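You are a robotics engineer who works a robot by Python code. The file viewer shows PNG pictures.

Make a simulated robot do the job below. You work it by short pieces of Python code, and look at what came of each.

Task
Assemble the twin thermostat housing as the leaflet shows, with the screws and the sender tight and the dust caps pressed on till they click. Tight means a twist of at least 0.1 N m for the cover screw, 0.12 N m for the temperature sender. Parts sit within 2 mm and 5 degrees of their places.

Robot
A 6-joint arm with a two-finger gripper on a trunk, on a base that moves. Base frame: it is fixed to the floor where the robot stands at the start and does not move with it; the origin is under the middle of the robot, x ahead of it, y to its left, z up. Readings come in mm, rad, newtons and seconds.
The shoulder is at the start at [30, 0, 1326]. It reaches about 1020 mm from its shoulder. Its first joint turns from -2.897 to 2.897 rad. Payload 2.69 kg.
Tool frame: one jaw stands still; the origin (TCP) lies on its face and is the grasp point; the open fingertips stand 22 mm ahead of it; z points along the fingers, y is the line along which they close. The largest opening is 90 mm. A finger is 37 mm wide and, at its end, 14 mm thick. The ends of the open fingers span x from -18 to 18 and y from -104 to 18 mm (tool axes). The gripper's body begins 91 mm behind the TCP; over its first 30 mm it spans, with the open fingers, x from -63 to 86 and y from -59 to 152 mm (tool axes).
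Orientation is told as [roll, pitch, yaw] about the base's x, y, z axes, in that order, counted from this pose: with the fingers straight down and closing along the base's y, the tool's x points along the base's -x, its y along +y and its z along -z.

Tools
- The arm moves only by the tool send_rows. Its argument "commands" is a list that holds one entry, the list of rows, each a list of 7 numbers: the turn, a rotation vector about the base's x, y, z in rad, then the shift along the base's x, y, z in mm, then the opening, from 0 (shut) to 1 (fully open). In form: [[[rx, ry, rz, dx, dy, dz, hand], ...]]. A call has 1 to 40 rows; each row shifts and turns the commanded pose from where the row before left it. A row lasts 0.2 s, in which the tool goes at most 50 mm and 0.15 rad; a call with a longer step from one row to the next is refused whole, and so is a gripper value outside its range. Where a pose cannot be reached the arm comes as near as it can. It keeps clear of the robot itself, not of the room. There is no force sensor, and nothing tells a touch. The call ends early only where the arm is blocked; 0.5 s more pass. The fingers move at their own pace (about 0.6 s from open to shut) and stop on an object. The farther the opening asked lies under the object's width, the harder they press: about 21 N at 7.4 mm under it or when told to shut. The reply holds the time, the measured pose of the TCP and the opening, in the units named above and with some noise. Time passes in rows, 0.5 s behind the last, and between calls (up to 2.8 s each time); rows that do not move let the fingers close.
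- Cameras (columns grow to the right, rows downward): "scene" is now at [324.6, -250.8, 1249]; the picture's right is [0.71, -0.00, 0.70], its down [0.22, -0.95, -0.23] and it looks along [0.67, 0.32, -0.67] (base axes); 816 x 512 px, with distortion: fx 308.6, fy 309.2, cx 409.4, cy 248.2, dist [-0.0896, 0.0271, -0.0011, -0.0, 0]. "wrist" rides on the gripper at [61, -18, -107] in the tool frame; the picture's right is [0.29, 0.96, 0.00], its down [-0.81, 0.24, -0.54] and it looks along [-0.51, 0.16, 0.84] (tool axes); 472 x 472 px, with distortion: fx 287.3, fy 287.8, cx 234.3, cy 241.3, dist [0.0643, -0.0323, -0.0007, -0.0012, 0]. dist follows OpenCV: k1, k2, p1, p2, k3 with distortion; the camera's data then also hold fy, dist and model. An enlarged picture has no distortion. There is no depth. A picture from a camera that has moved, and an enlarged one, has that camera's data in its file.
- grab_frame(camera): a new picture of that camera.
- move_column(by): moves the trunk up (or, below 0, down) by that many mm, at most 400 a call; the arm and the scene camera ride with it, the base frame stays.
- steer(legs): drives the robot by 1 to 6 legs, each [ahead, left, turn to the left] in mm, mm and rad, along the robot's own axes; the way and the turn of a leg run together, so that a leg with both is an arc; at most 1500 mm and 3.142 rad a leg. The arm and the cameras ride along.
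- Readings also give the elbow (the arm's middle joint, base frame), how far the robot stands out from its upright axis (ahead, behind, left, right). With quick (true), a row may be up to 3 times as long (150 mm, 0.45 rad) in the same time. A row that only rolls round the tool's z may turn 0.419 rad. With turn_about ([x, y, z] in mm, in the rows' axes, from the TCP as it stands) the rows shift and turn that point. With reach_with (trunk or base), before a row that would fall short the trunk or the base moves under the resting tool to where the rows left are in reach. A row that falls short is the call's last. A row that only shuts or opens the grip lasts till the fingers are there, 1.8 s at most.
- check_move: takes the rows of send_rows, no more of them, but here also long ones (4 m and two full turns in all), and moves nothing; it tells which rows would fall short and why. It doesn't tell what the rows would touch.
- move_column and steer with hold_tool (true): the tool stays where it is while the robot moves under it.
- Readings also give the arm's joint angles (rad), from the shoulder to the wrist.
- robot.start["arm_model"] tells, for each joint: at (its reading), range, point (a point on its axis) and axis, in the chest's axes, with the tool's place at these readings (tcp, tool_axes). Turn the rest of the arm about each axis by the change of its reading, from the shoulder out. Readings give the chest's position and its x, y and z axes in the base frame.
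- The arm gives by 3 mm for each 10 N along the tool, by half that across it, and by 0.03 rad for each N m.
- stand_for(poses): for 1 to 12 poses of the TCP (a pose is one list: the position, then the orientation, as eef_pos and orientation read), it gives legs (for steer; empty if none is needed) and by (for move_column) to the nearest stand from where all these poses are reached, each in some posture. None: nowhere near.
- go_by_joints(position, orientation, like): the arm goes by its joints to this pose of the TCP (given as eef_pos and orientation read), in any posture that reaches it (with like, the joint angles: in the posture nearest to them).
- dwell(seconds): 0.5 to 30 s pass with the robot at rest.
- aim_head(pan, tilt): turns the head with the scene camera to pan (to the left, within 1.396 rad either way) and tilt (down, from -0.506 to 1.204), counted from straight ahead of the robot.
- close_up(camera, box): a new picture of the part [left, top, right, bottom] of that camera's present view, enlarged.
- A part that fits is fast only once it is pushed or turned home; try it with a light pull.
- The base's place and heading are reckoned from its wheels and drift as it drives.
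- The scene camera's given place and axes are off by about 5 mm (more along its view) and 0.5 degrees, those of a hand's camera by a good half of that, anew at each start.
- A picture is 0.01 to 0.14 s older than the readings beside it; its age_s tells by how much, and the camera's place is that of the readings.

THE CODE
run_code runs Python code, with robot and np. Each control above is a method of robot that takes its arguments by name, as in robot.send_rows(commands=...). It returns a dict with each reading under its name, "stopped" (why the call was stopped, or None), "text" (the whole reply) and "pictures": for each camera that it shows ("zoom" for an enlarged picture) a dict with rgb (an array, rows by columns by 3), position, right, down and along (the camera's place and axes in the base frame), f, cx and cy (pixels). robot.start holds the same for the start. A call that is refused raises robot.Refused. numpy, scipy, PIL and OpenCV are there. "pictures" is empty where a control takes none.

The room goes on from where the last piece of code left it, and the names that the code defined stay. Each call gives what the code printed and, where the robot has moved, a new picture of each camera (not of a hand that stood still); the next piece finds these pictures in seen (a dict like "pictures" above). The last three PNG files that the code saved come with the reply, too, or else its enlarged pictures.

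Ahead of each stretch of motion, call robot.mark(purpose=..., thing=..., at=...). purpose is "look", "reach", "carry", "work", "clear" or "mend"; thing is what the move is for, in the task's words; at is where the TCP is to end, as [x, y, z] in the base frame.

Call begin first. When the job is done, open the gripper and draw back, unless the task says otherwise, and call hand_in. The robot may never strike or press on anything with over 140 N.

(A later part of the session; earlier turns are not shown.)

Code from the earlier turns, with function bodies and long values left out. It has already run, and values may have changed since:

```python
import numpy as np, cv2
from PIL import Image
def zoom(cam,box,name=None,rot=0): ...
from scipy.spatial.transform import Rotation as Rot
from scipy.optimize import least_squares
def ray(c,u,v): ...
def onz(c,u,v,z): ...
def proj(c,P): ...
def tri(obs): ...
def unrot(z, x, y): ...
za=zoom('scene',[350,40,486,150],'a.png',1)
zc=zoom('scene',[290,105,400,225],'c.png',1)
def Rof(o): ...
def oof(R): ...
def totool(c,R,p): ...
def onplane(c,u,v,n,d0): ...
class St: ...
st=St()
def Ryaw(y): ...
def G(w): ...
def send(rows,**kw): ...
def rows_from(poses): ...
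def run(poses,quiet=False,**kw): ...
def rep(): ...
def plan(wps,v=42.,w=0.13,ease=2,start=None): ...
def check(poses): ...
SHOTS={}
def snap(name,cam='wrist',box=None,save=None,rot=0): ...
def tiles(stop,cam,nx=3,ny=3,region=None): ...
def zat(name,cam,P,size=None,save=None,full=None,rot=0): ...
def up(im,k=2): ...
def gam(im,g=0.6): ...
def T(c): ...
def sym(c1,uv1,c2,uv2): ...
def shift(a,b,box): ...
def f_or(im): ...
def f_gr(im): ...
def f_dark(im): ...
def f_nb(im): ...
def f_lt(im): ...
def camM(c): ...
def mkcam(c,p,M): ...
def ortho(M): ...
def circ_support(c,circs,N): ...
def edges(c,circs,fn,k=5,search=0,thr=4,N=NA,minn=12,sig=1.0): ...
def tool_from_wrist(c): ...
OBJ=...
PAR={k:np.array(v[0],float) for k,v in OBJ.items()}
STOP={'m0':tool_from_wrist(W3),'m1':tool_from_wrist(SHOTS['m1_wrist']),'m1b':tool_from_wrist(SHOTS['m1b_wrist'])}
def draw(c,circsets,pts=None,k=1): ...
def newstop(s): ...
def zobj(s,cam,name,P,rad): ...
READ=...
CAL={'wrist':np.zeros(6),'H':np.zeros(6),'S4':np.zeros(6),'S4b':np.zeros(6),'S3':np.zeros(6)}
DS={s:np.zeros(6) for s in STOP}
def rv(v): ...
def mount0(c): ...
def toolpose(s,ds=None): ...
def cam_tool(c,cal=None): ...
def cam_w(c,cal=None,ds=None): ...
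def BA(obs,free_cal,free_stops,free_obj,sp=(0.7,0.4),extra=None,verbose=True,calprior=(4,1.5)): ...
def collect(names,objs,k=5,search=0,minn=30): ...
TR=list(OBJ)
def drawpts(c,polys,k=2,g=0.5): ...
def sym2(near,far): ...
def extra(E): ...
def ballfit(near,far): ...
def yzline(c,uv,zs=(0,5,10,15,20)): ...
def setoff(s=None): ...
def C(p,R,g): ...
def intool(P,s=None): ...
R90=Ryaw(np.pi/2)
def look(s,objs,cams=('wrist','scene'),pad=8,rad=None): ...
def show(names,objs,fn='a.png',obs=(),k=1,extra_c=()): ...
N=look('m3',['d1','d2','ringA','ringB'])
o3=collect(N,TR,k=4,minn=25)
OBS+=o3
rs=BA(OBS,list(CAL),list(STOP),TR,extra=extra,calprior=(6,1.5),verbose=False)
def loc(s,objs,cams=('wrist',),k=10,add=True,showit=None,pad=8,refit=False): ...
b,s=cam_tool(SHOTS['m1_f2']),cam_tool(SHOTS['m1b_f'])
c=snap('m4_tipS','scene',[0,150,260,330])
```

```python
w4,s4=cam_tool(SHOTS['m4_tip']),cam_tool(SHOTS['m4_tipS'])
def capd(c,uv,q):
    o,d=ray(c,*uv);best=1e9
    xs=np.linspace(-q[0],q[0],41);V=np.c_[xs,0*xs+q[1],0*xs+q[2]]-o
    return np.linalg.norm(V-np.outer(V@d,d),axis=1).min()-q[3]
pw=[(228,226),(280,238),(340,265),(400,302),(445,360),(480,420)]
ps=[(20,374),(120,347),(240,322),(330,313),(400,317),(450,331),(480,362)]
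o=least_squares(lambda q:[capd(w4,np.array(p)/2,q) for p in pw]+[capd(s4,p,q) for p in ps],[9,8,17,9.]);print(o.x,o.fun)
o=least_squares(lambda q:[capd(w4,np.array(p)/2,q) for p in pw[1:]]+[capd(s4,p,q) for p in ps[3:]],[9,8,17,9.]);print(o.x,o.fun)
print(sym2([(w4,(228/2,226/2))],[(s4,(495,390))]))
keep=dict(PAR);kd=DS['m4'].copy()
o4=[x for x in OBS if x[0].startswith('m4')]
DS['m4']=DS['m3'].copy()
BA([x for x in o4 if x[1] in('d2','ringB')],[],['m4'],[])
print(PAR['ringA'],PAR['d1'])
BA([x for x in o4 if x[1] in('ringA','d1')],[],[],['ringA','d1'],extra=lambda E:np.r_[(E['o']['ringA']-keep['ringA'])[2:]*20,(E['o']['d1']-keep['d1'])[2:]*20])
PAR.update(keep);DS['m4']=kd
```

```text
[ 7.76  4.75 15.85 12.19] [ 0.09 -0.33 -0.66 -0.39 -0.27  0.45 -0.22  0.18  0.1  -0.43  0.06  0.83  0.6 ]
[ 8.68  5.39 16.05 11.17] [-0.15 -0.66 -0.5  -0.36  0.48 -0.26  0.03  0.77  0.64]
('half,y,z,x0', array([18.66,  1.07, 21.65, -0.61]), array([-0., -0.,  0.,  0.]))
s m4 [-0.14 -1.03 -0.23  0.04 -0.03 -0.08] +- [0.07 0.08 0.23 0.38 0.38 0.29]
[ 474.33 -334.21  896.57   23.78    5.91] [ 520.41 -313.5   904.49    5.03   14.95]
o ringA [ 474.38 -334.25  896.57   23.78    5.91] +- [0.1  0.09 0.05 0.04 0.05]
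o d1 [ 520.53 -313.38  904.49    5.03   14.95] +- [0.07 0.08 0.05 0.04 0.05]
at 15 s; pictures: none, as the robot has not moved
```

```python
dp_free=np.array([0.99,-0.65,-1.62])
D1=PAR['d1'][:3].copy()
def around(c,yaw,z,off=(0,-5.7),R=None):
    R=Ryaw(yaw) if R is None else R
    p=np.array([c[0],c[1],z])-R@np.array([off[0],off[1],0]);return p,R
st.dp=dp_free.copy();st.dR=rv(np.array([-5,-2,2.])/1000)
robot.mark(purpose='mend',thing='first dowel pin',at=[515.7,-310.2,913])
y55=np.radians(55)
P=plan([C(*around(D1,np.pi/2,919),G(18))],v=10,ease=1)
P+=plan([C(*around(D1,np.radians(72),919),G(16)),C(*around(D1,y55,919),G(15))],start=P[-1],ease=1)
P+=plan([C(*around(D1,y55,912.5),G(15))],v=4,start=P[-1],ease=1)
r=run(P)
o=loc('m5',['d1','d2','ringA','ringB'],showit=['d1','d2'])
print('d1 top in tool',intool(PAR['d1'][:3]))
```

```text
t 17.5 cmd [ 516.73 -310.88  910.88] [-0.005, 0.003, 0.962] meas [516.2, -310.2, 914.8] [0.0, -0.002, 0.96] err [-0.53  0.68  3.92] w 15.3 chest [2.7, -2.4, 1325.6] J [0.569, 1.094, 0.0, 1.609, 0.005, 0.435, -1.534]
m5 tool by camera [ 515.15 -310.64  915.54] [0.0015, -0.0035, 0.9603] reading-cam [ 1.05  0.44 -0.74] cmd-cam [ 1.58 -0.24 -4.66]
[('wrist_d1', 'd1', 84, 1.1), ('wrist_d1', 'd2', 21, 0.6), ('wrist_d2', 'd1', 39, 0.2), ('wrist_d2', 'd2', 89, 0.5), ('wrist_ringA', 'd1', 86, 0.7), ('wrist_ringA', 'ringA', 89, 0.2), ('wrist_ringB', 'd2', 32, 0.8), ('wrist_ringB', 'ringB', 35, 0.1)] DS [ 0.53 -0.25 -0.11  0.07 -0.07  0.02]
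true [ 515.68 -310.89  915.43] [0.0014, -0.004, 0.9604] cmd-true [ 1.05  0.01 -4.55] [-9.08 -0.9   1.55]
d1 top in tool [-0.53 -5.38 10.94]
at 18 s; pictures: scene, wrist, a.png
```

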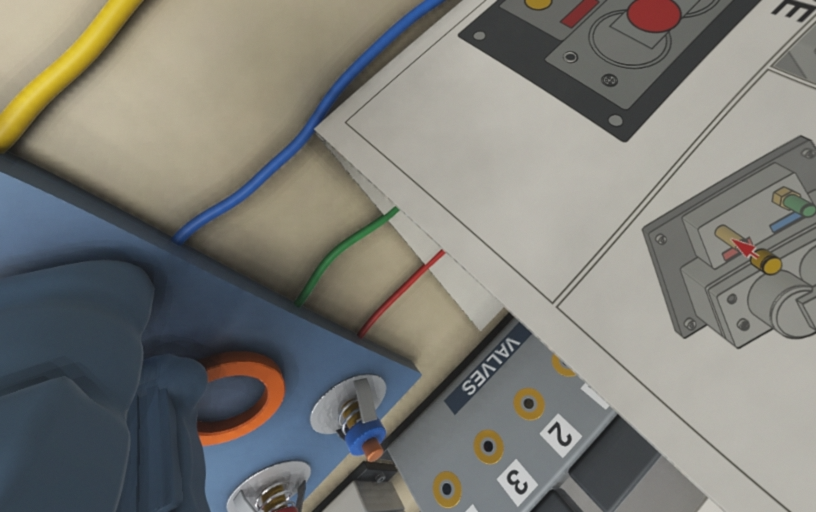

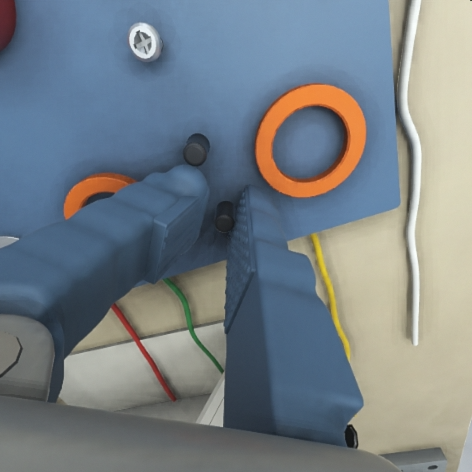

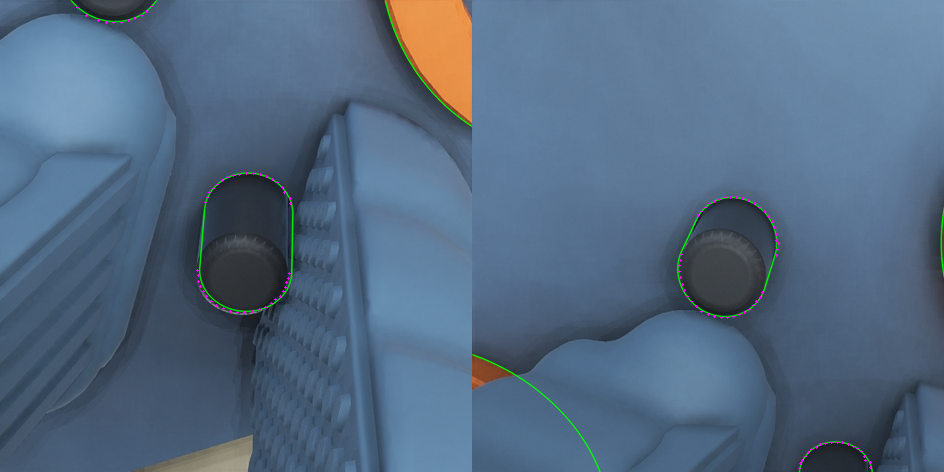

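```python
ZT=25.9; YF=-0.7; TRAY=889.55
OBS=[o for o in OBS if not(o[1]=='d1' and o[0][:2] in('m4','m5'))]
def Rt(yaw,al): return Ryaw(yaw)@rv(np.array([-al,0,0]))   # tool z leans toward tool +y
print(Rt(0,0.3)[:,2])
def at(P,R,ptool): return np.array(P,float)-R@np.array(ptool,float),R
al=np.radians(21)
def dowel_pose(top,yaw,al,dz=0,gap=0.3,h=14.2):
    ydir=Ryaw(yaw)[:,1]
    edge=np.array(top,float)+ydir*(5+gap)+[0,0,-0.8+dz]
    return at(edge,Rt(yaw,al),[0,YF,ZT-h/np.cos(al)])
st.dp=np.array([1.05,-0.2,-1.62]);st.dR=rv(np.array([-7,-1.5,1.5])/1000)
p0=dowel_pose(D1,y55,al)[0]
robot.mark(purpose='reach',thing='first dowel pin',at=p0.tolist())
P=plan([C(*dowel_pose(D1,y55,0.0,2.5,0.6),G(15))],v=10,ease=0)
P+=plan([C(*dowel_pose(D1,y55,a_,dz_,0.6),G(15)) for a_,dz_ in[(al/3,3),(2*al/3,3),(al,2.5)]],start=P[-1],w=0.1,ease=1)
P+=plan([C(*dowel_pose(D1,y55,al,0.0,0.4),G(11.8))],start=P[-1],v=2,ease=0)
print(check(P))
r=run(P)
o=loc('m6',['d1','d2','ringA','ringB'],showit=['d1','d2'])
print('d1 top in tool',intool(PAR['d1'][:3]),'wanted',p0)
```

```text
[ 0.    0.3  -0.96]
every row is in reach
t 19.4 cmd [ 519.63 -312.43  912.3 ] [0.361, 0.005, 0.961] meas [519.6, -311.0, 913.6] [0.363, 0.003, 0.959] err [-0.03  1.43  1.3 ] w 11.2 chest [4.9, -2.7, 1326.5] J [0.572, 1.264, 0.0, 1.218, 0.012, 1.018, -1.539]
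m6 tool by camera [ 517.59 -312.45  915.19] [0.3616, 0.0022, 0.9608] reading-cam [ 2.01  1.45 -1.59] cmd-cam [ 2.04  0.02 -2.89]
[('wrist_d1', 'd1', 55, 2.5), ('wrist_d1', 'd2', 31, 0.6), ('wrist_d2', 'd2', 87, 0.3), ('wrist_ringA', 'd1', 29, 1.5), ('wrist_ringA', 'd2', 24, 0.3), ('wrist_ringA', 'ringA', 87, 0.3), ('wrist_ringB', 'd2', 25, 0.2), ('wrist_ringB', 'ringB', 27, 0.5)] DS [ 1.67  0.14 -1.03  0.08  0.08 -0.05]
true [ 519.26 -312.3   914.17] [0.3622, 0.0021, 0.9605] cmd-true [ 0.38 -0.12 -1.87] [-2.82  0.83  0.89]
d1 top in tool [ 0.3  -4.95  8.47] wanted [ 518.67 -312.29  913.92]
at 20 s; pictures: scene, wrist, a.png
```

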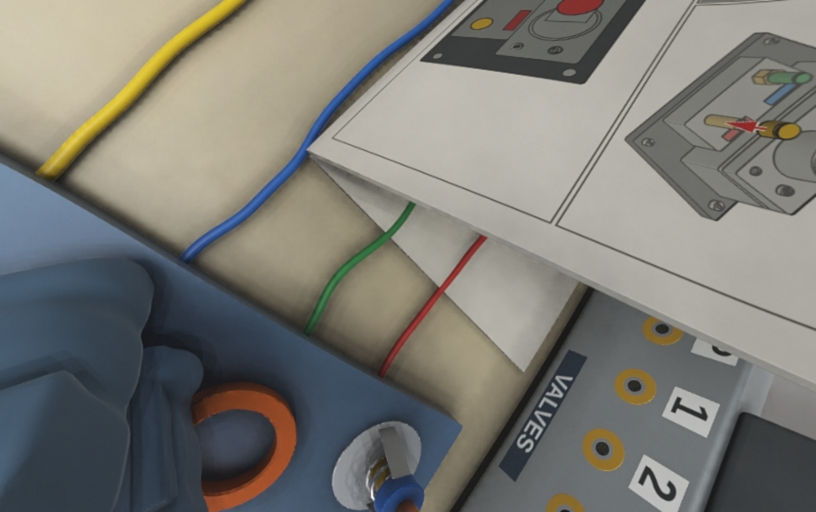

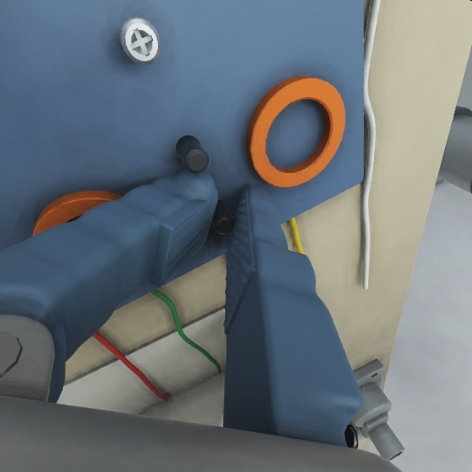

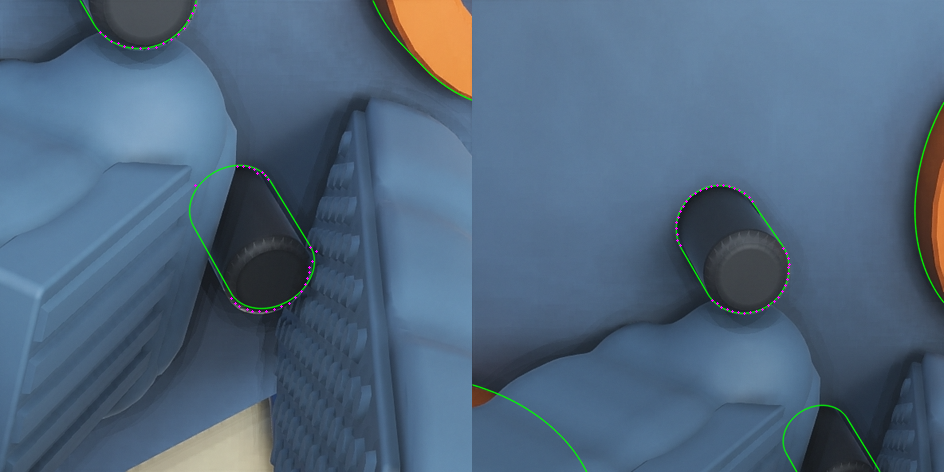

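```python
OBS=[o for o in OBS if not(o[1]=='d1' and o[0][:2] in('m6',))]
def grip(g,quiet=False): return run([(st.p.copy(),st.R.copy(),g)],quiet=quiet)
r=grip(0.0)
o=loc('m7',['d2','ringA','ringB'])
def zt_(s,name,ptool,size=79,cam='wrist'):
    full=cam_tool(SHOTS[s+'_'+cam]);c=zat(f'{s}_{cam}_{name}',cam,ptool,size,full=full);c['head']='H';return c
c=zt_('m7','held',[0,-8,18])
Image.fromarray(up(gam(draw(cam_w(c),[OBJ['d1'][1](PAR['d1'])]),0.6))).save('a.png')
```

```text
t 20.1 cmd [ 519.63 -312.43  912.3 ] [0.361, 0.005, 0.961] meas [519.4, -311.9, 913.8] [0.363, 0.003, 0.959] err [-0.23  0.53  1.5 ] w 8.8 chest [5.1, -2.8, 1326.5] J [0.572, 1.264, 0.0, 1.216, 0.012, 1.019, -1.539]
m7 tool by camera [ 520.4  -311.71  915.31] [0.3625, 0.001, 0.9606] reading-cam [-1.   -0.19 -1.51] cmd-cam [-0.76 -0.71 -3.01]
[('wrist_d2', 'd2', 89, 0.4), ('wrist_ringA', 'd2', 22, 0.4), ('wrist_ringA', 'ringA', 88, 0.2), ('wrist_ringB', 'd2', 27, 0.3), ('wrist_ringB', 'ringB', 27, 0.5)] DS [-0.27 -1.23 -0.52 -0.01  0.1  -0.03]
true [ 520.13 -312.94  914.79] [0.3629, 0.0014, 0.9605] cmd-true [-0.49  0.51 -2.49] [-3.78  0.7   0.93]
at 20 s; pictures: scene, wrist, a.png
```

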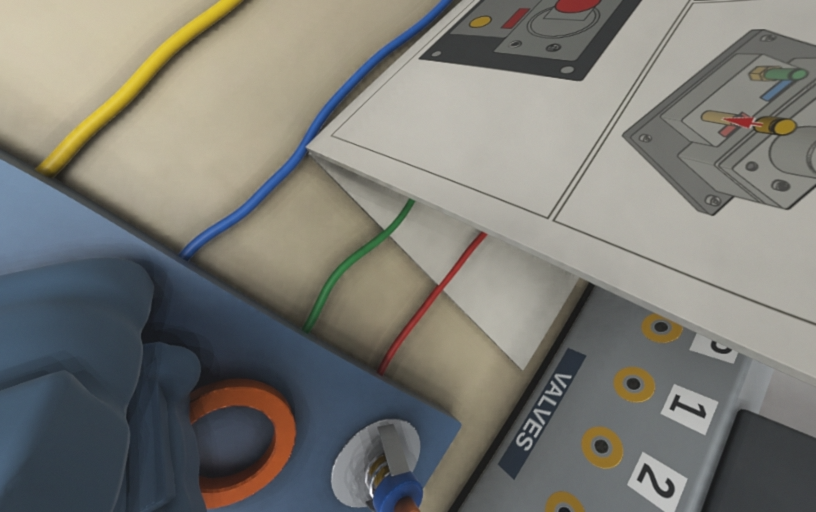

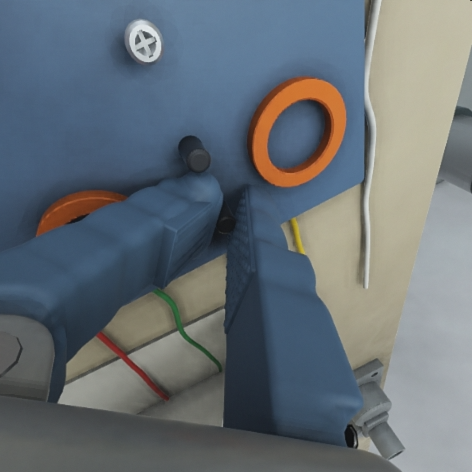

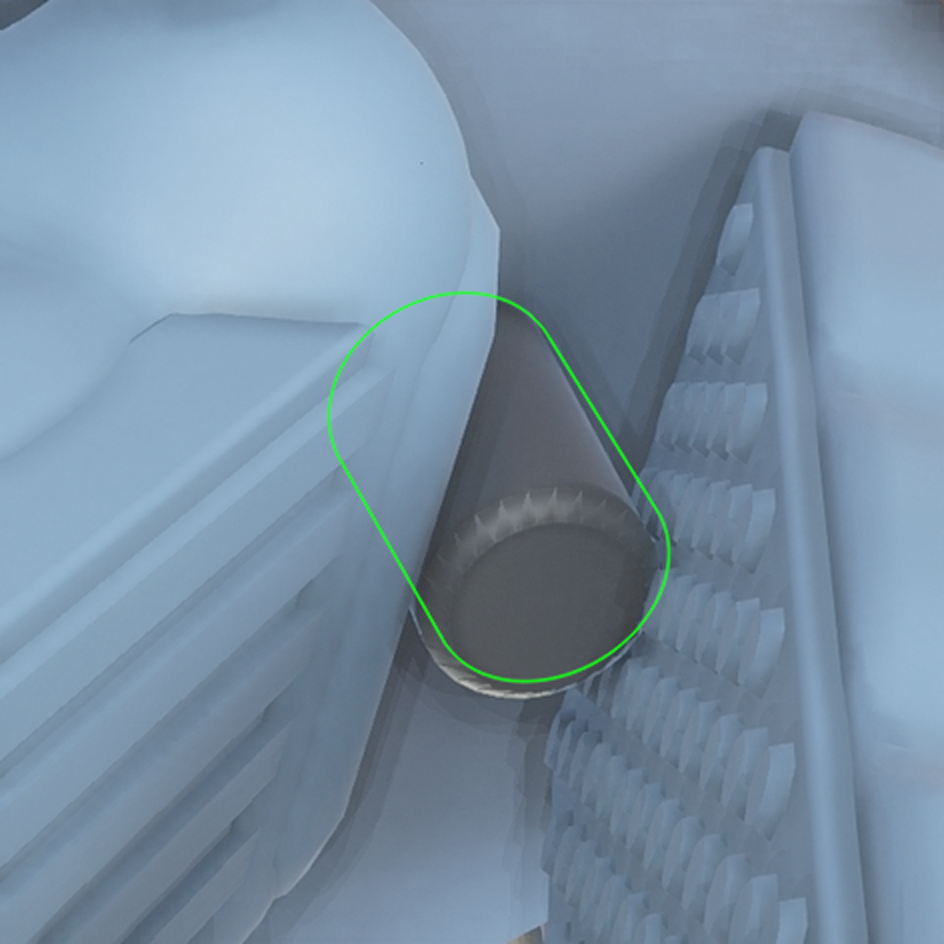

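```python
robot.mark(purpose='carry',thing='first dowel pin',at=[520,-312,955])
r=run(plan([(st.p+[0.2,-0.1,14],st.R,0)],v=6,ease=1)+plan([(st.p+[0.2,-0.1,42],st.R,0)],v=16,ease=1,start=(st.p+[0.2,-0.1,14],st.R,0)))
o=loc('m8',['d2','ringA','ringB'],k=14)
c=zt_('m8','held',[0,-8,18]);s=zt_('m8','held',[0,-12,30],200,'scene')
Image.fromarray(up(gam(c['rgb'],0.6))).save('a.png');Image.fromarray(gam(s['rgb'],0.5)).save('b.png')
```

```text
t 21.9 cmd [ 519.83 -312.53  954.3 ] [0.361, 0.005, 0.961] meas [519.8, -311.4, 957.0] [0.363, 0.003, 0.959] err [-0.03  1.13  2.7 ] w 8.5 chest [4.8, -2.7, 1326.5] J [0.571, 1.18, 0.0, 1.267, 0.012, 1.054, -1.539]
m8 tool by camera [ 519.75 -311.86  957.88] [0.3634, 0.0023, 0.9607] reading-cam [ 0.05  0.46 -0.88] cmd-cam [ 0.08 -0.66 -3.58]
[('wrist_d2', 'd2', 90, 0.4), ('wrist_ringA', 'd2', 23, 0.1), ('wrist_ringA', 'ringA', 89, 0.2), ('wrist_ringB', 'ringB', 56, 0.3)] DS [ 0.92 -1.   -0.61 -0.04  0.03 -0.05]
true [ 520.67 -312.86  957.28] [0.3635, 0.0026, 0.9605] cmd-true [-0.84  0.34 -2.98] [-3.09 -0.5   0.96]
at 22 s; pictures: scene, wrist, a.png, b.png
```

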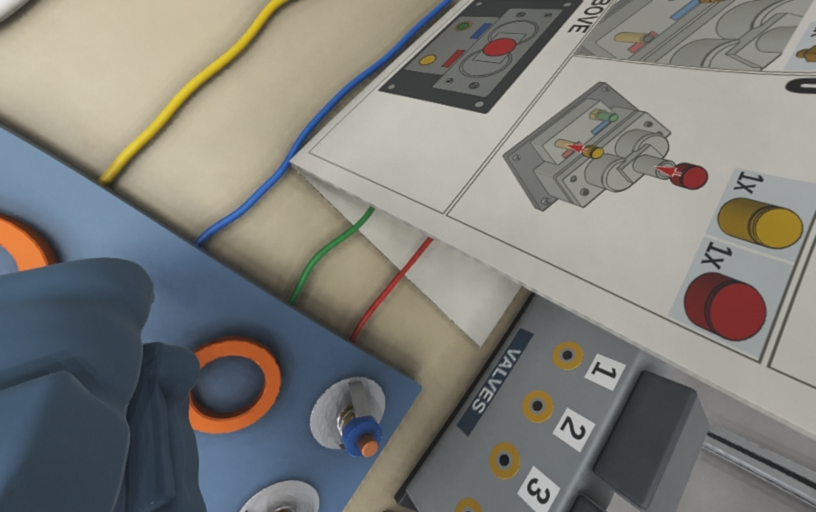

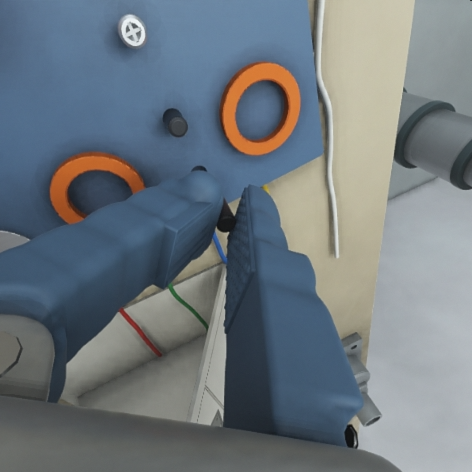

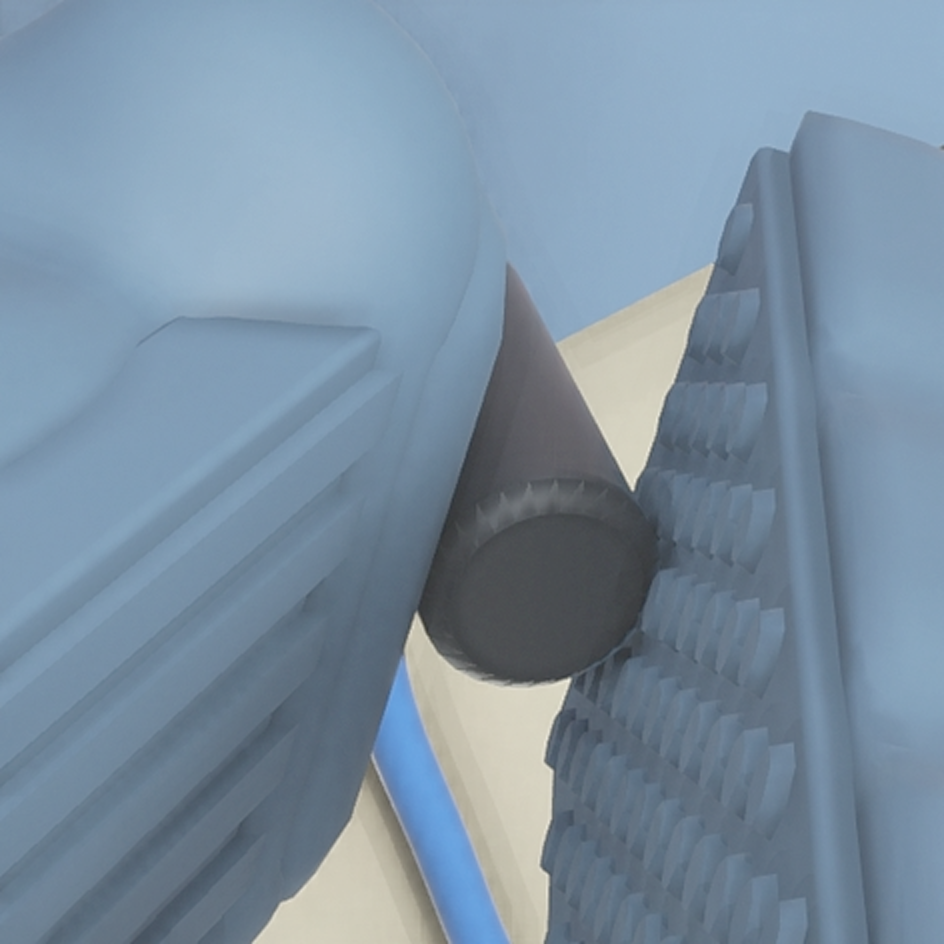

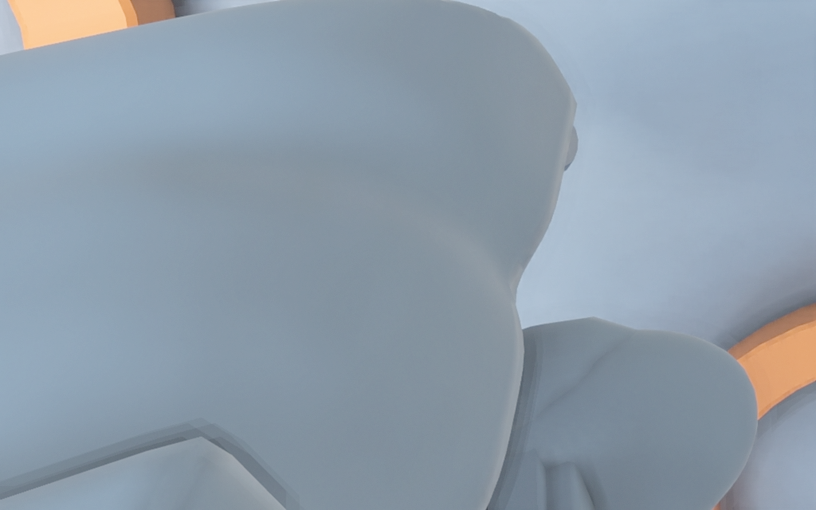

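```python
cs=cam_tool(SHOTS['m8_scene_held']);o_,d_=ray(cs,572,146);pt_=o_+d_*140
s=zt_('m8','held2',pt_,136,'scene')
def crop(c,box,k,g=0.5,lo=0,gain=1):
    x0,y0,x1,y1=box;im=c['rgb'][y0:y1,x0:x1].astype(float);im=np.clip((im-lo)*gain,0,255)
    return up(gam(im.astype(np.uint8),g),k)
Image.fromarray(crop(s,(340,180,480,330),6,0.6,10,2)).save('a.png')
```

```text
at 22 s; pictures: a.png
```

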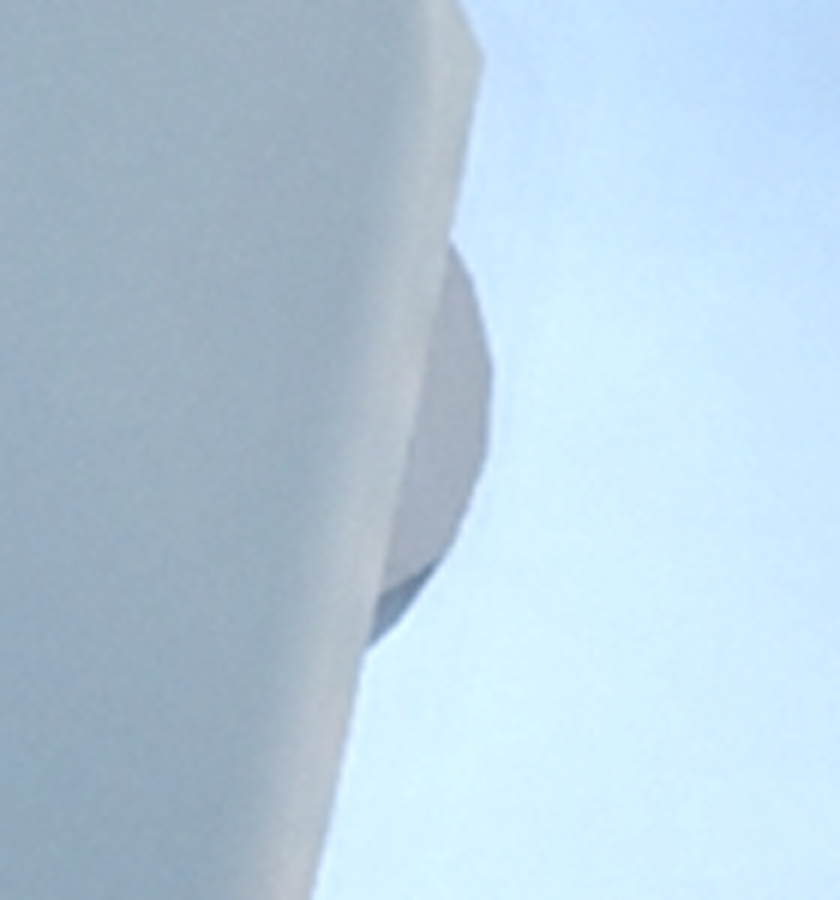

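```python
T7=np.linspace(0,2*np.pi,1440,endpoint=False);N7=np.c_[np.cos(T7),np.sin(T7)]
def hulld(c,circs,pts):
    h,_=circ_support(c,circs,N7);return (np.array(pts,float)@N7.T-h).max(1)
def axcircs(top,a,prof):
    a=np.array(a,float)/np.linalg.norm(a);e1=np.cross([0,1.,0],a);e1/=np.linalg.norm(e1);e2=np.cross(a,e1)
    return [(*(np.array(top)+a*d),r,(e1,e2)) for d,r in prof]
def dowelprof(L): return [(0,4.2),(0.8,5),(L-0.8,5),(L,4.2)]
w=cam_tool(SHOTS['m8_wrist_held']);s=cam_tool(SHOTS['m8_scene_held2'])
pw=(np.array([(512,264),(556,346),(600,430),(630,488),(420,617),(445,660),(490,682),(530,686),(572,677),(655,530)])+.5)/2-.5
ps=(np.array([(450,240),(470,290),(491,370),(487,460),(440,565),(400,620),(368,650)])+.5)/6-.5+[340,180]
p7,R7=toolpose('m7');print('as grasped: top',intool(PAR['d1'][:3],'m7'),'axis',-R7[2])
def fitdowel(w,pw,s,ps,top0,a0,L=None):
    def f(q):
        cs=axcircs(q[:3],[q[3],q[4],1],dowelprof(q[5]))
        return np.r_[hulld(w,cs,pw)/0.7,hulld(s,cs,ps)/0.7 if len(ps) else [],(q[:3]-top0)/[1,1,0.7],(q[3]-a0[0]/a0[2])/0.05,(q[5]-(L or 28))/(0.1 if L else 4)]
    o=least_squares(f,[*top0,a0[0]/a0[2],a0[1]/a0[2],L or 28],diff_step=None,x_scale=[1,1,1,.03,.03,1]);q=o.x;a=np.array([q[3],q[4],1]);a/=np.linalg.norm(a)
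    print('top',q[:3],'axis',np.round(a,4).tolist(),'L',q[5],'bottom',q[:3]+a*q[5],'res',o.fun,'sd',np.sqrt(np.diag(np.linalg.inv(o.jac.T@o.jac))).round(3).tolist())
    return q[:3],a,q[5]
top,ax_,L=fitdowel(w,pw,s,ps,intool(PAR['d1'][:3],'m7'),-R7[2])
cs=axcircs(top,ax_,dowelprof(L))
Image.fromarray(np.hstack([draw(w,[cs],pw),draw(s,[cs],ps)[:472,100:700]])).save('a.png')
print('world axis',toolpose('m8')[1]@ax_)
```

```text
as grasped: top [ 0.29 -4.17  9.44] axis [-0.   -0.35  0.93]
top [ 0.97 -4.51  7.62] axis [0.0102, -0.3477, 0.9376] L 64.99606868552054 bottom [  1.64 -27.11  68.56] res [ 8.35  4.25 -0.6  -4.17  1.78  2.23 -0.26  0.15  0.48 -4.01  1.05 -0.53 -0.58 -0.13 -0.17  0.67 -0.07  0.68 -0.34 -2.59  0.25  9.25] sd [0.262, 0.115, 0.424, 0.017, 0.014, 3.494]
world axis [-0.01 -0.01 -1.  ]
at 22 s; pictures: a.png
```

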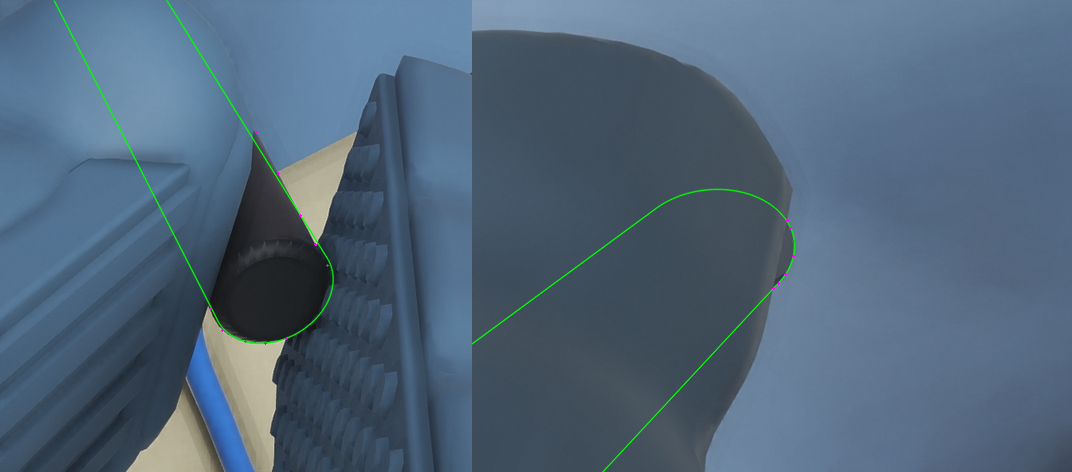

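```python
top,ax_,L=fitdowel(w,pw,s,[],intool(PAR['d1'][:3],'m7'),-R7[2],L=28)
print('world axis',np.round(toolpose('m8')[1]@ax_,3).tolist())
cs=axcircs(top,ax_,dowelprof(L))
Image.fromarray(draw(w,[cs],pw,2)).save('a.png')
c=snap('m8_leaf','scene',[430,0,816,241],'b.png')
```

```text
top [-0.02 -4.55  9.24] axis [0.0047, -0.2912, 0.9567] L 27.99999268591797 bottom [  0.12 -12.7   36.02] res [-0.03  0.16 -0.26 -0.79  0.07  0.58 -0.67 -0.06  0.3   1.06 -0.3  -0.38 -0.28  0.13 -0.  ] sd [0.288, 0.148, 0.444, 0.036, 0.033, 0.1]
world axis [-0.06, 0.033, -0.998]
at 22 s; pictures: a.png, b.png
```

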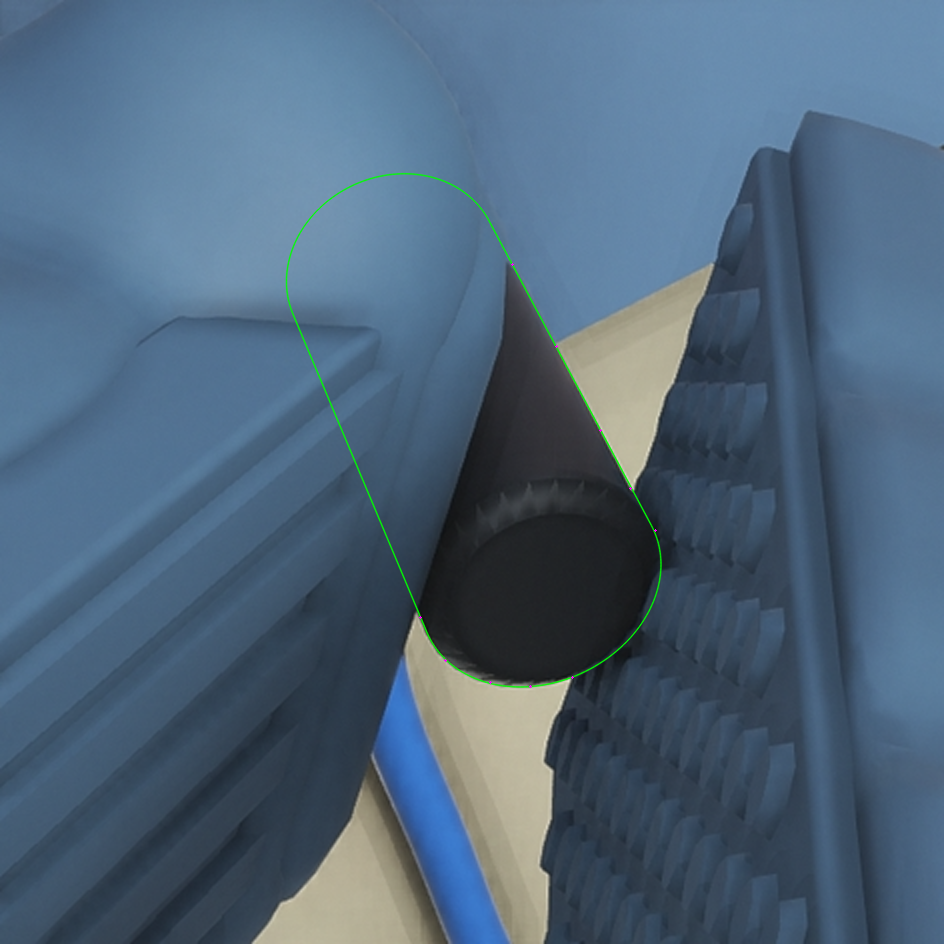

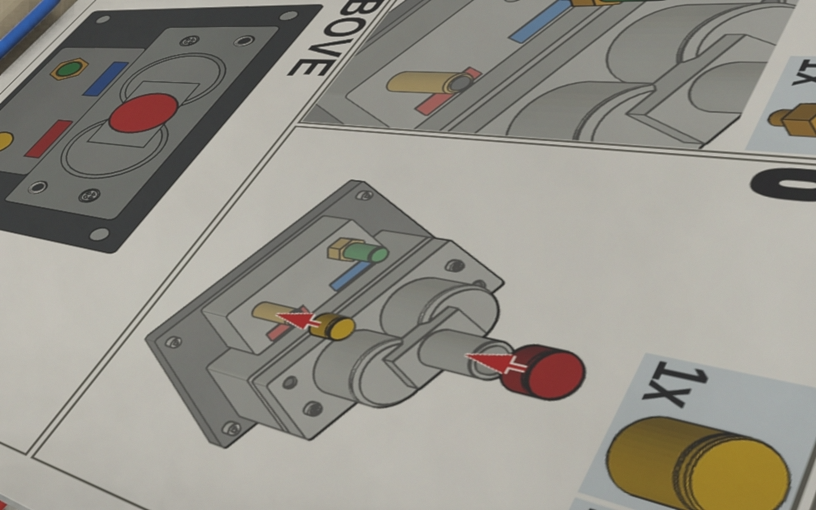

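```python
HELD=dict(top=top,ax=ax_,L=28)
Image.fromarray(crop(SHOTS['m2_scene'],(580,0,816,200),4,0.8)).save('a.png')
def corr_S(c,head):
    d=dict(c,cam='scene',stop='m0',head=head);CAL.setdefault(head,CAL['S4'].copy());return cam_w(d)
zaC=corr_S(za,'S1');zcC=corr_S(zc,'S1');m2s=cam_w(SHOTS['m2_scene'])
print('nipple',tri([(zaC,*unrot(za,166,485)),(m2s,754,112)]))
print('neck',tri([(zcC,*unrot(zc,108,308)),(m2s,758,40)]))
print('cover dowel hole',tri([(zcC,*unrot(zc,363,479)),(m2s,626,9)]))
print('cover screw hole',tri([(zcC,*unrot(zc,399,389)),(m2s,613,46)]))
print('boreR',tri([(zaC,*unrot(za,270,364)),(m2s,712,166)]),'boreL',tri([(zaC,*unrot(za,192,365)),(m2s,728,161)]))
```

```text
nipple (array([494.59, 341.63, 943.69]), [0.12, 0.12])
neck (array([429.52, 118.22, 964.88]), [0.23, 0.23])
cover dowel hole (array([406.51,  45.87, 892.38]), [0.77, 0.77])
cover screw hole (array([435.74,  39.45, 895.85]), [2.78, 2.78])
boreR (array([571.62, 349.52, 929.12]), [1.15, 1.15]) boreL (array([569.94, 403.81, 933.38]), [0.97, 0.97])
at 22 s; pictures: a.png
```

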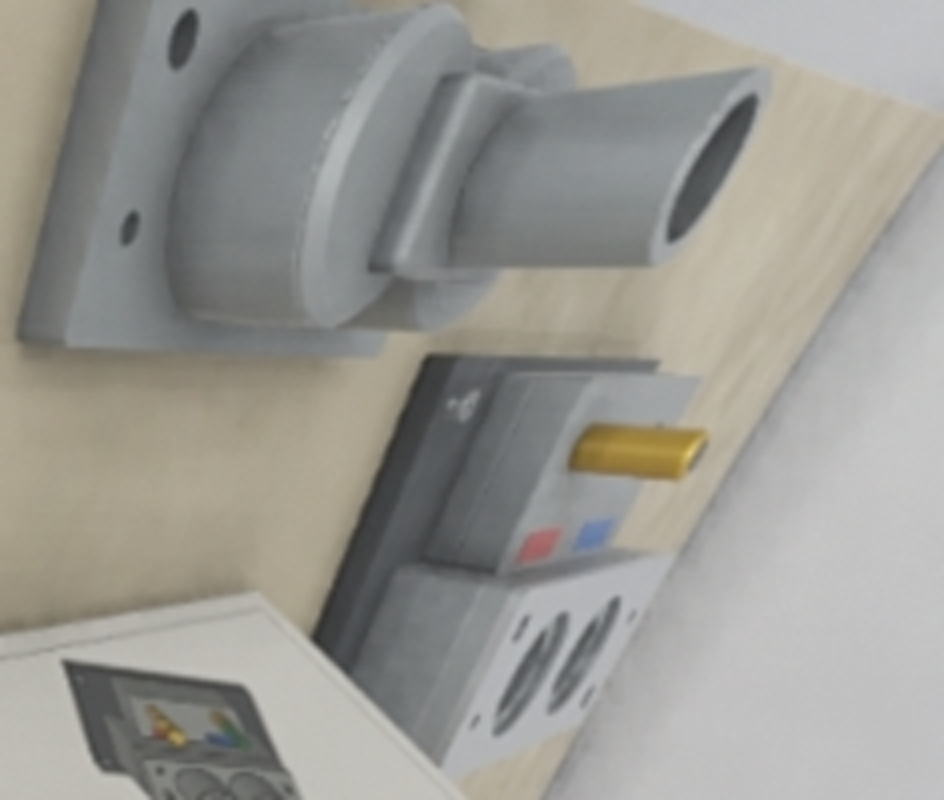

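```python
H0={k:onz(zaC,*unrot(za,*uv),931) for k,uv in {'dowL':(168,332),'dowR':(301,400),'scrL':(130,384),'scrR':(339,342),'boreL':(192,365),'boreR':(270,364)}.items()}
H0['send']=onz(zaC,*unrot(za,117,512),915)
print(H0)
a17=np.radians(17)
robot.mark(purpose='carry',thing='first dowel pin',at=[592,448,975])
P=plan([((500,-270,1015),Rt(np.radians(50),np.radians(20)),0),((490,0,1040),Rt(np.radians(25),a17),0),((505,260,1040),Rt(np.radians(0),a17),0)],v=45,ease=2.5)
print(len(P),check(P))
r=run(P)
newstop('h1');DS['h1']=np.zeros(6);st.stop='h1';READ['h1']=(st.mp.copy(),st.mR.copy())
c=zt_('h1','held',[0,-8,18]);print(shift(SHOTS['m8_wrist_held']['rgb'],c['rgb'],(230,240,310,330)))
Image.fromarray(np.hstack([gam(SHOTS['m8_wrist_held']['rgb']),gam(c['rgb'])])).save('a.png')
```

```text
{'dowL': array([596.37, 451.32, 931.  ]), 'dowR': array([549.52, 307.3 , 931.  ]), 'scrL': array([562.49, 452.43, 931.  ]), 'scrR': array([582.96, 306.  , 931.  ]), 'boreL': array([573.19, 409.91, 931.  ]), 'boreR': array([571.55, 347.31, 931.  ]), 'send': array([496.25, 421.77, 915.  ])}
17 every row is in reach
t 26.4 cmd [ 505.  260. 1040.] [0.297, 0.0, 0.0] meas [503.0, 261.9, 1038.5] [0.298, 0.0, 0.001] err [-2.   1.9 -1.5] w 8.5 chest [5.1, 1.2, 1326.1] J [-0.386, 0.77, 0.0, 1.93, 0.726, 0.422, -0.279]
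h1 tool by camera [ 504.34  262.75 1039.47] [0.2992, -0.0, -0.0008] reading-cam [-1.34 -0.85 -0.97] cmd-cam [ 0.66 -2.75  0.53]
(array([-1.16,  2.64], dtype=float32), 0.8286096281457569)
at 26 s; pictures: scene, wrist, a.png
```

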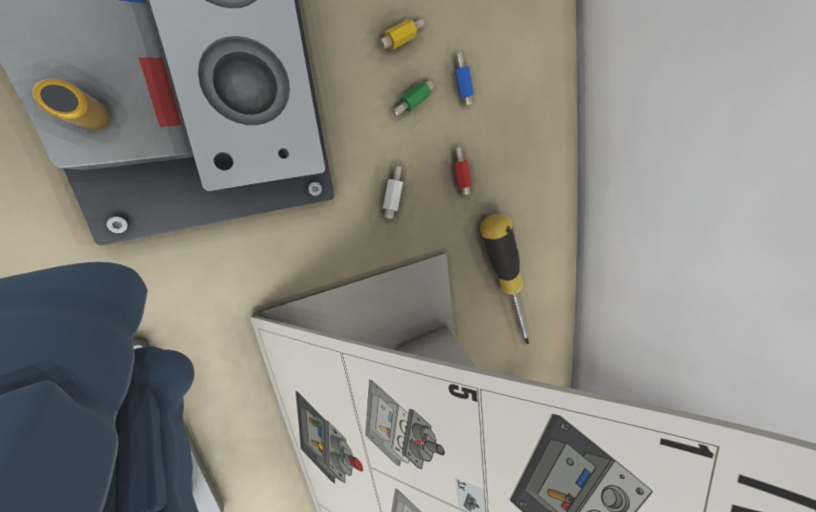

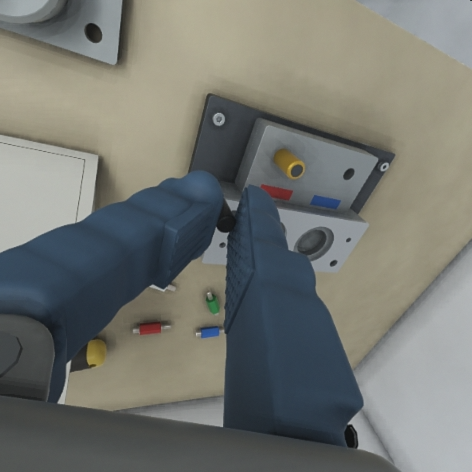

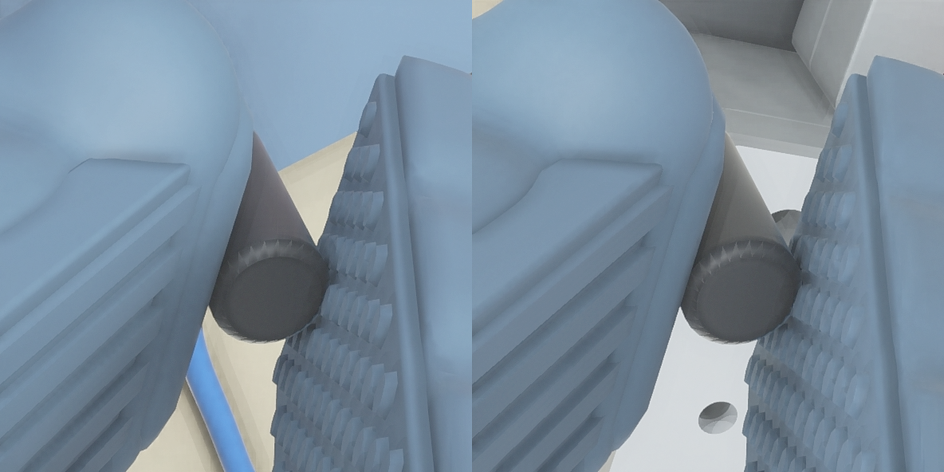

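```python
def sn(s,cam,name,box,save=None):
    c=snap(f'{s}_{cam}_{name}',cam,box,save);c.update(stop=s,head='H');return c
c1=sn('h1','scene','drv',[400,205,620,350],'a.png')
c2=sn('h1','scene','drvtip',[455,290,591,375],'b.png')
c3=sn('h1','scene','hR',[130,20,370,200],'c.png')
sn('h1','scene','hR2',[180,115,340,215]);sn('h1','scene','nip',[10,50,146,135]);sn('h1','scene','bolt',[50,175,186,260])
sn('h1','wrist','hL',[285,205,375,295]);sn('h1','wrist','step',[265,130,375,240]);sn('h1','wrist','boltR',[180,80,260,160]);sn('h1','wrist','boltL',[330,130,410,210]);sn('h1','wrist','cov',[0,0,130,130]);sn('h1','wrist','drv',[50,310,140,400]);
```

```text
at 26 s; pictures: a.png, b.png, c.png
```

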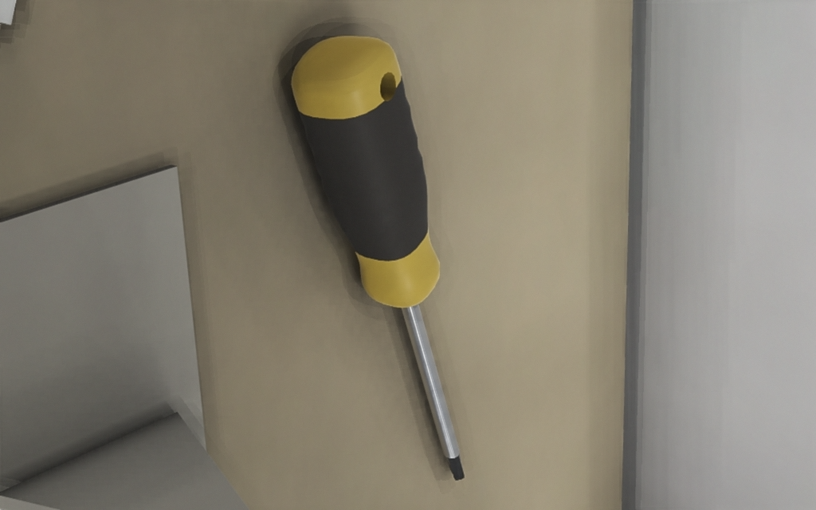

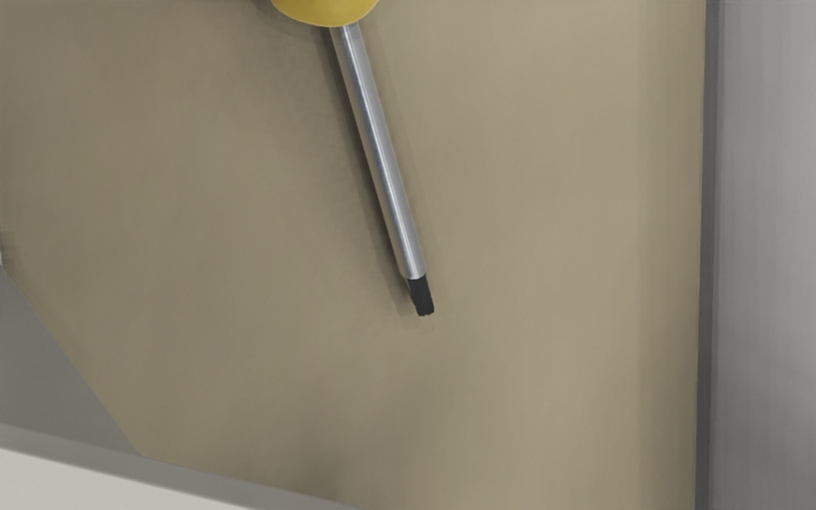

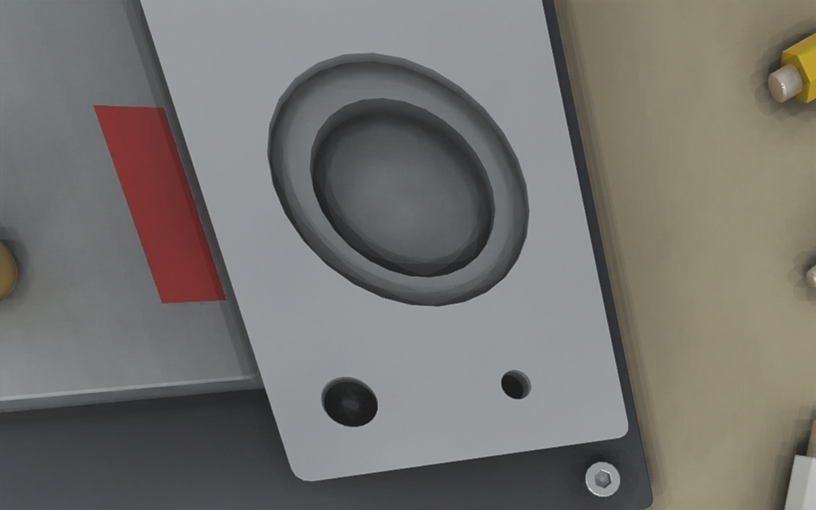

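```python
def hole(p,r): return ([*p,r],lambda q:[(q[0],q[1],q[2],q[3])],f_dark)
for k,r_ in dict(dowL=5.3,dowR=5.3,scrL=3.2,scrR=3.2,boreL=24.4,boreR=24.4,send=5.5).items():
    OBJ[k]=hole(H0[k],r_);PAR[k]=np.array(OBJ[k][0],float)
OBJ['nip']=hole([494.6,341.6,943.7],5.);PAR['nip']=np.array(OBJ['nip'][0],float)
HS=['dowL','dowR','scrL','scrR','boreL','boreR','send','nip']
def held_pose(target,yaw,H=None,d=None):
    """tool pose that puts the held part's axis vertical with its point at depth d on target"""
    H=H or HELD;a=H['ax'];v=np.cross(a,[0,0,1.]);ang=np.arcsin(np.linalg.norm(v))
    Q=rv(v/np.linalg.norm(v)*ang) if ang>1e-9 else np.eye(3)
    R=Ryaw(yaw)@Q;return at(target,R,H['top']+a*(H['L'] if d is None else d))
st.dp=np.array([0,-1.5,0.]);st.dR=np.eye(3)
yH=np.radians(-30)
p,R=held_pose(H0['dowL']+[0,0,30],yH);print(p,oof(R))
P=plan([C(p+[-25,-50,25],Rt(np.radians(-20),a17),0),C(p,R,0)],v=40);print(check(P))
r=run(P)
st.stop='h1';N2=look('h2',HS)
N1=[n for n in SHOTS if n.startswith('h1_')]
oh=collect(N1+N2,HS,k=6,search=0.04,minn=50)
print([(o[0],o[1],len(o[2])) for o in oh])
```

```text
[597.15 452.79 999.16] [ 0.3  -0.   -0.52]
every row is in reach
t 28.4 cmd [597.15 451.29 999.16] [0.295, -0.005, -0.524] meas [595.5, 451.0, 998.6] [0.297, -0.008, -0.525] err [-1.65 -0.29 -0.56] w 8.5 chest [4.2, 1.8, 1326.4] J [-0.639, 1.077, 0.0, 1.339, 0.248, 0.457, 0.955]
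h2 tool by camera [ 594.54  451.8  1000.15] [0.2967, -0.0083, -0.5234] reading-cam [ 0.96 -0.8  -1.55] cmd-cam [ 2.61 -0.51 -0.98]
[('h1_wrist_held', 'dowR', 57), ('h1_wrist_held', 'scrR', 90), ('h1_scene_hR', 'dowR', 90), ('h1_scene_hR', 'scrR', 90), ('h1_scene_hR', 'boreR', 90), ('h1_scene_hR2', 'dowR', 90), ('h1_scene_hR2', 'scrR', 89), ('h1_wrist_hL', 'dowL', 90), ('h1_wrist_hL', 'scrL', 90), ('h1_wrist_hL', 'boreL', 63), ('h1_wrist_step', 'send', 90), ('h1_wrist_step', 'nip', 90), ('h1_wrist_boltL', 'send', 90), ('h2_wrist_scrL', 'scrL', 89), ('h2_wrist_boreR', 'boreL', 51), ('h2_scene_dowL', 'dowL', 50), ('h2_scene_dowR', 'dowR', 90), ('h2_scene_dowR', 'scrR', 90), ('h2_scene_scrR', 'dowR', 69), ('h2_scene_scrR', 'scrR', 90), ('h2_scene_boreL', 'dowR', 58), ('h2_scene_boreL', 'scrR', 90), ('h2_scene_boreL', 'boreL', 50), ('h2_scene_boreL', 'boreR', 90), ('h2_scene_boreR', 'dowR', 90), ('h2_scene_boreR', 'scrR', 90), ('h2_scene_boreR', 'boreR', 90)]
at 28 s; pictures: scene, wrist, 210_zoom.png, 211_zoom.png, 212_zoom.png
```

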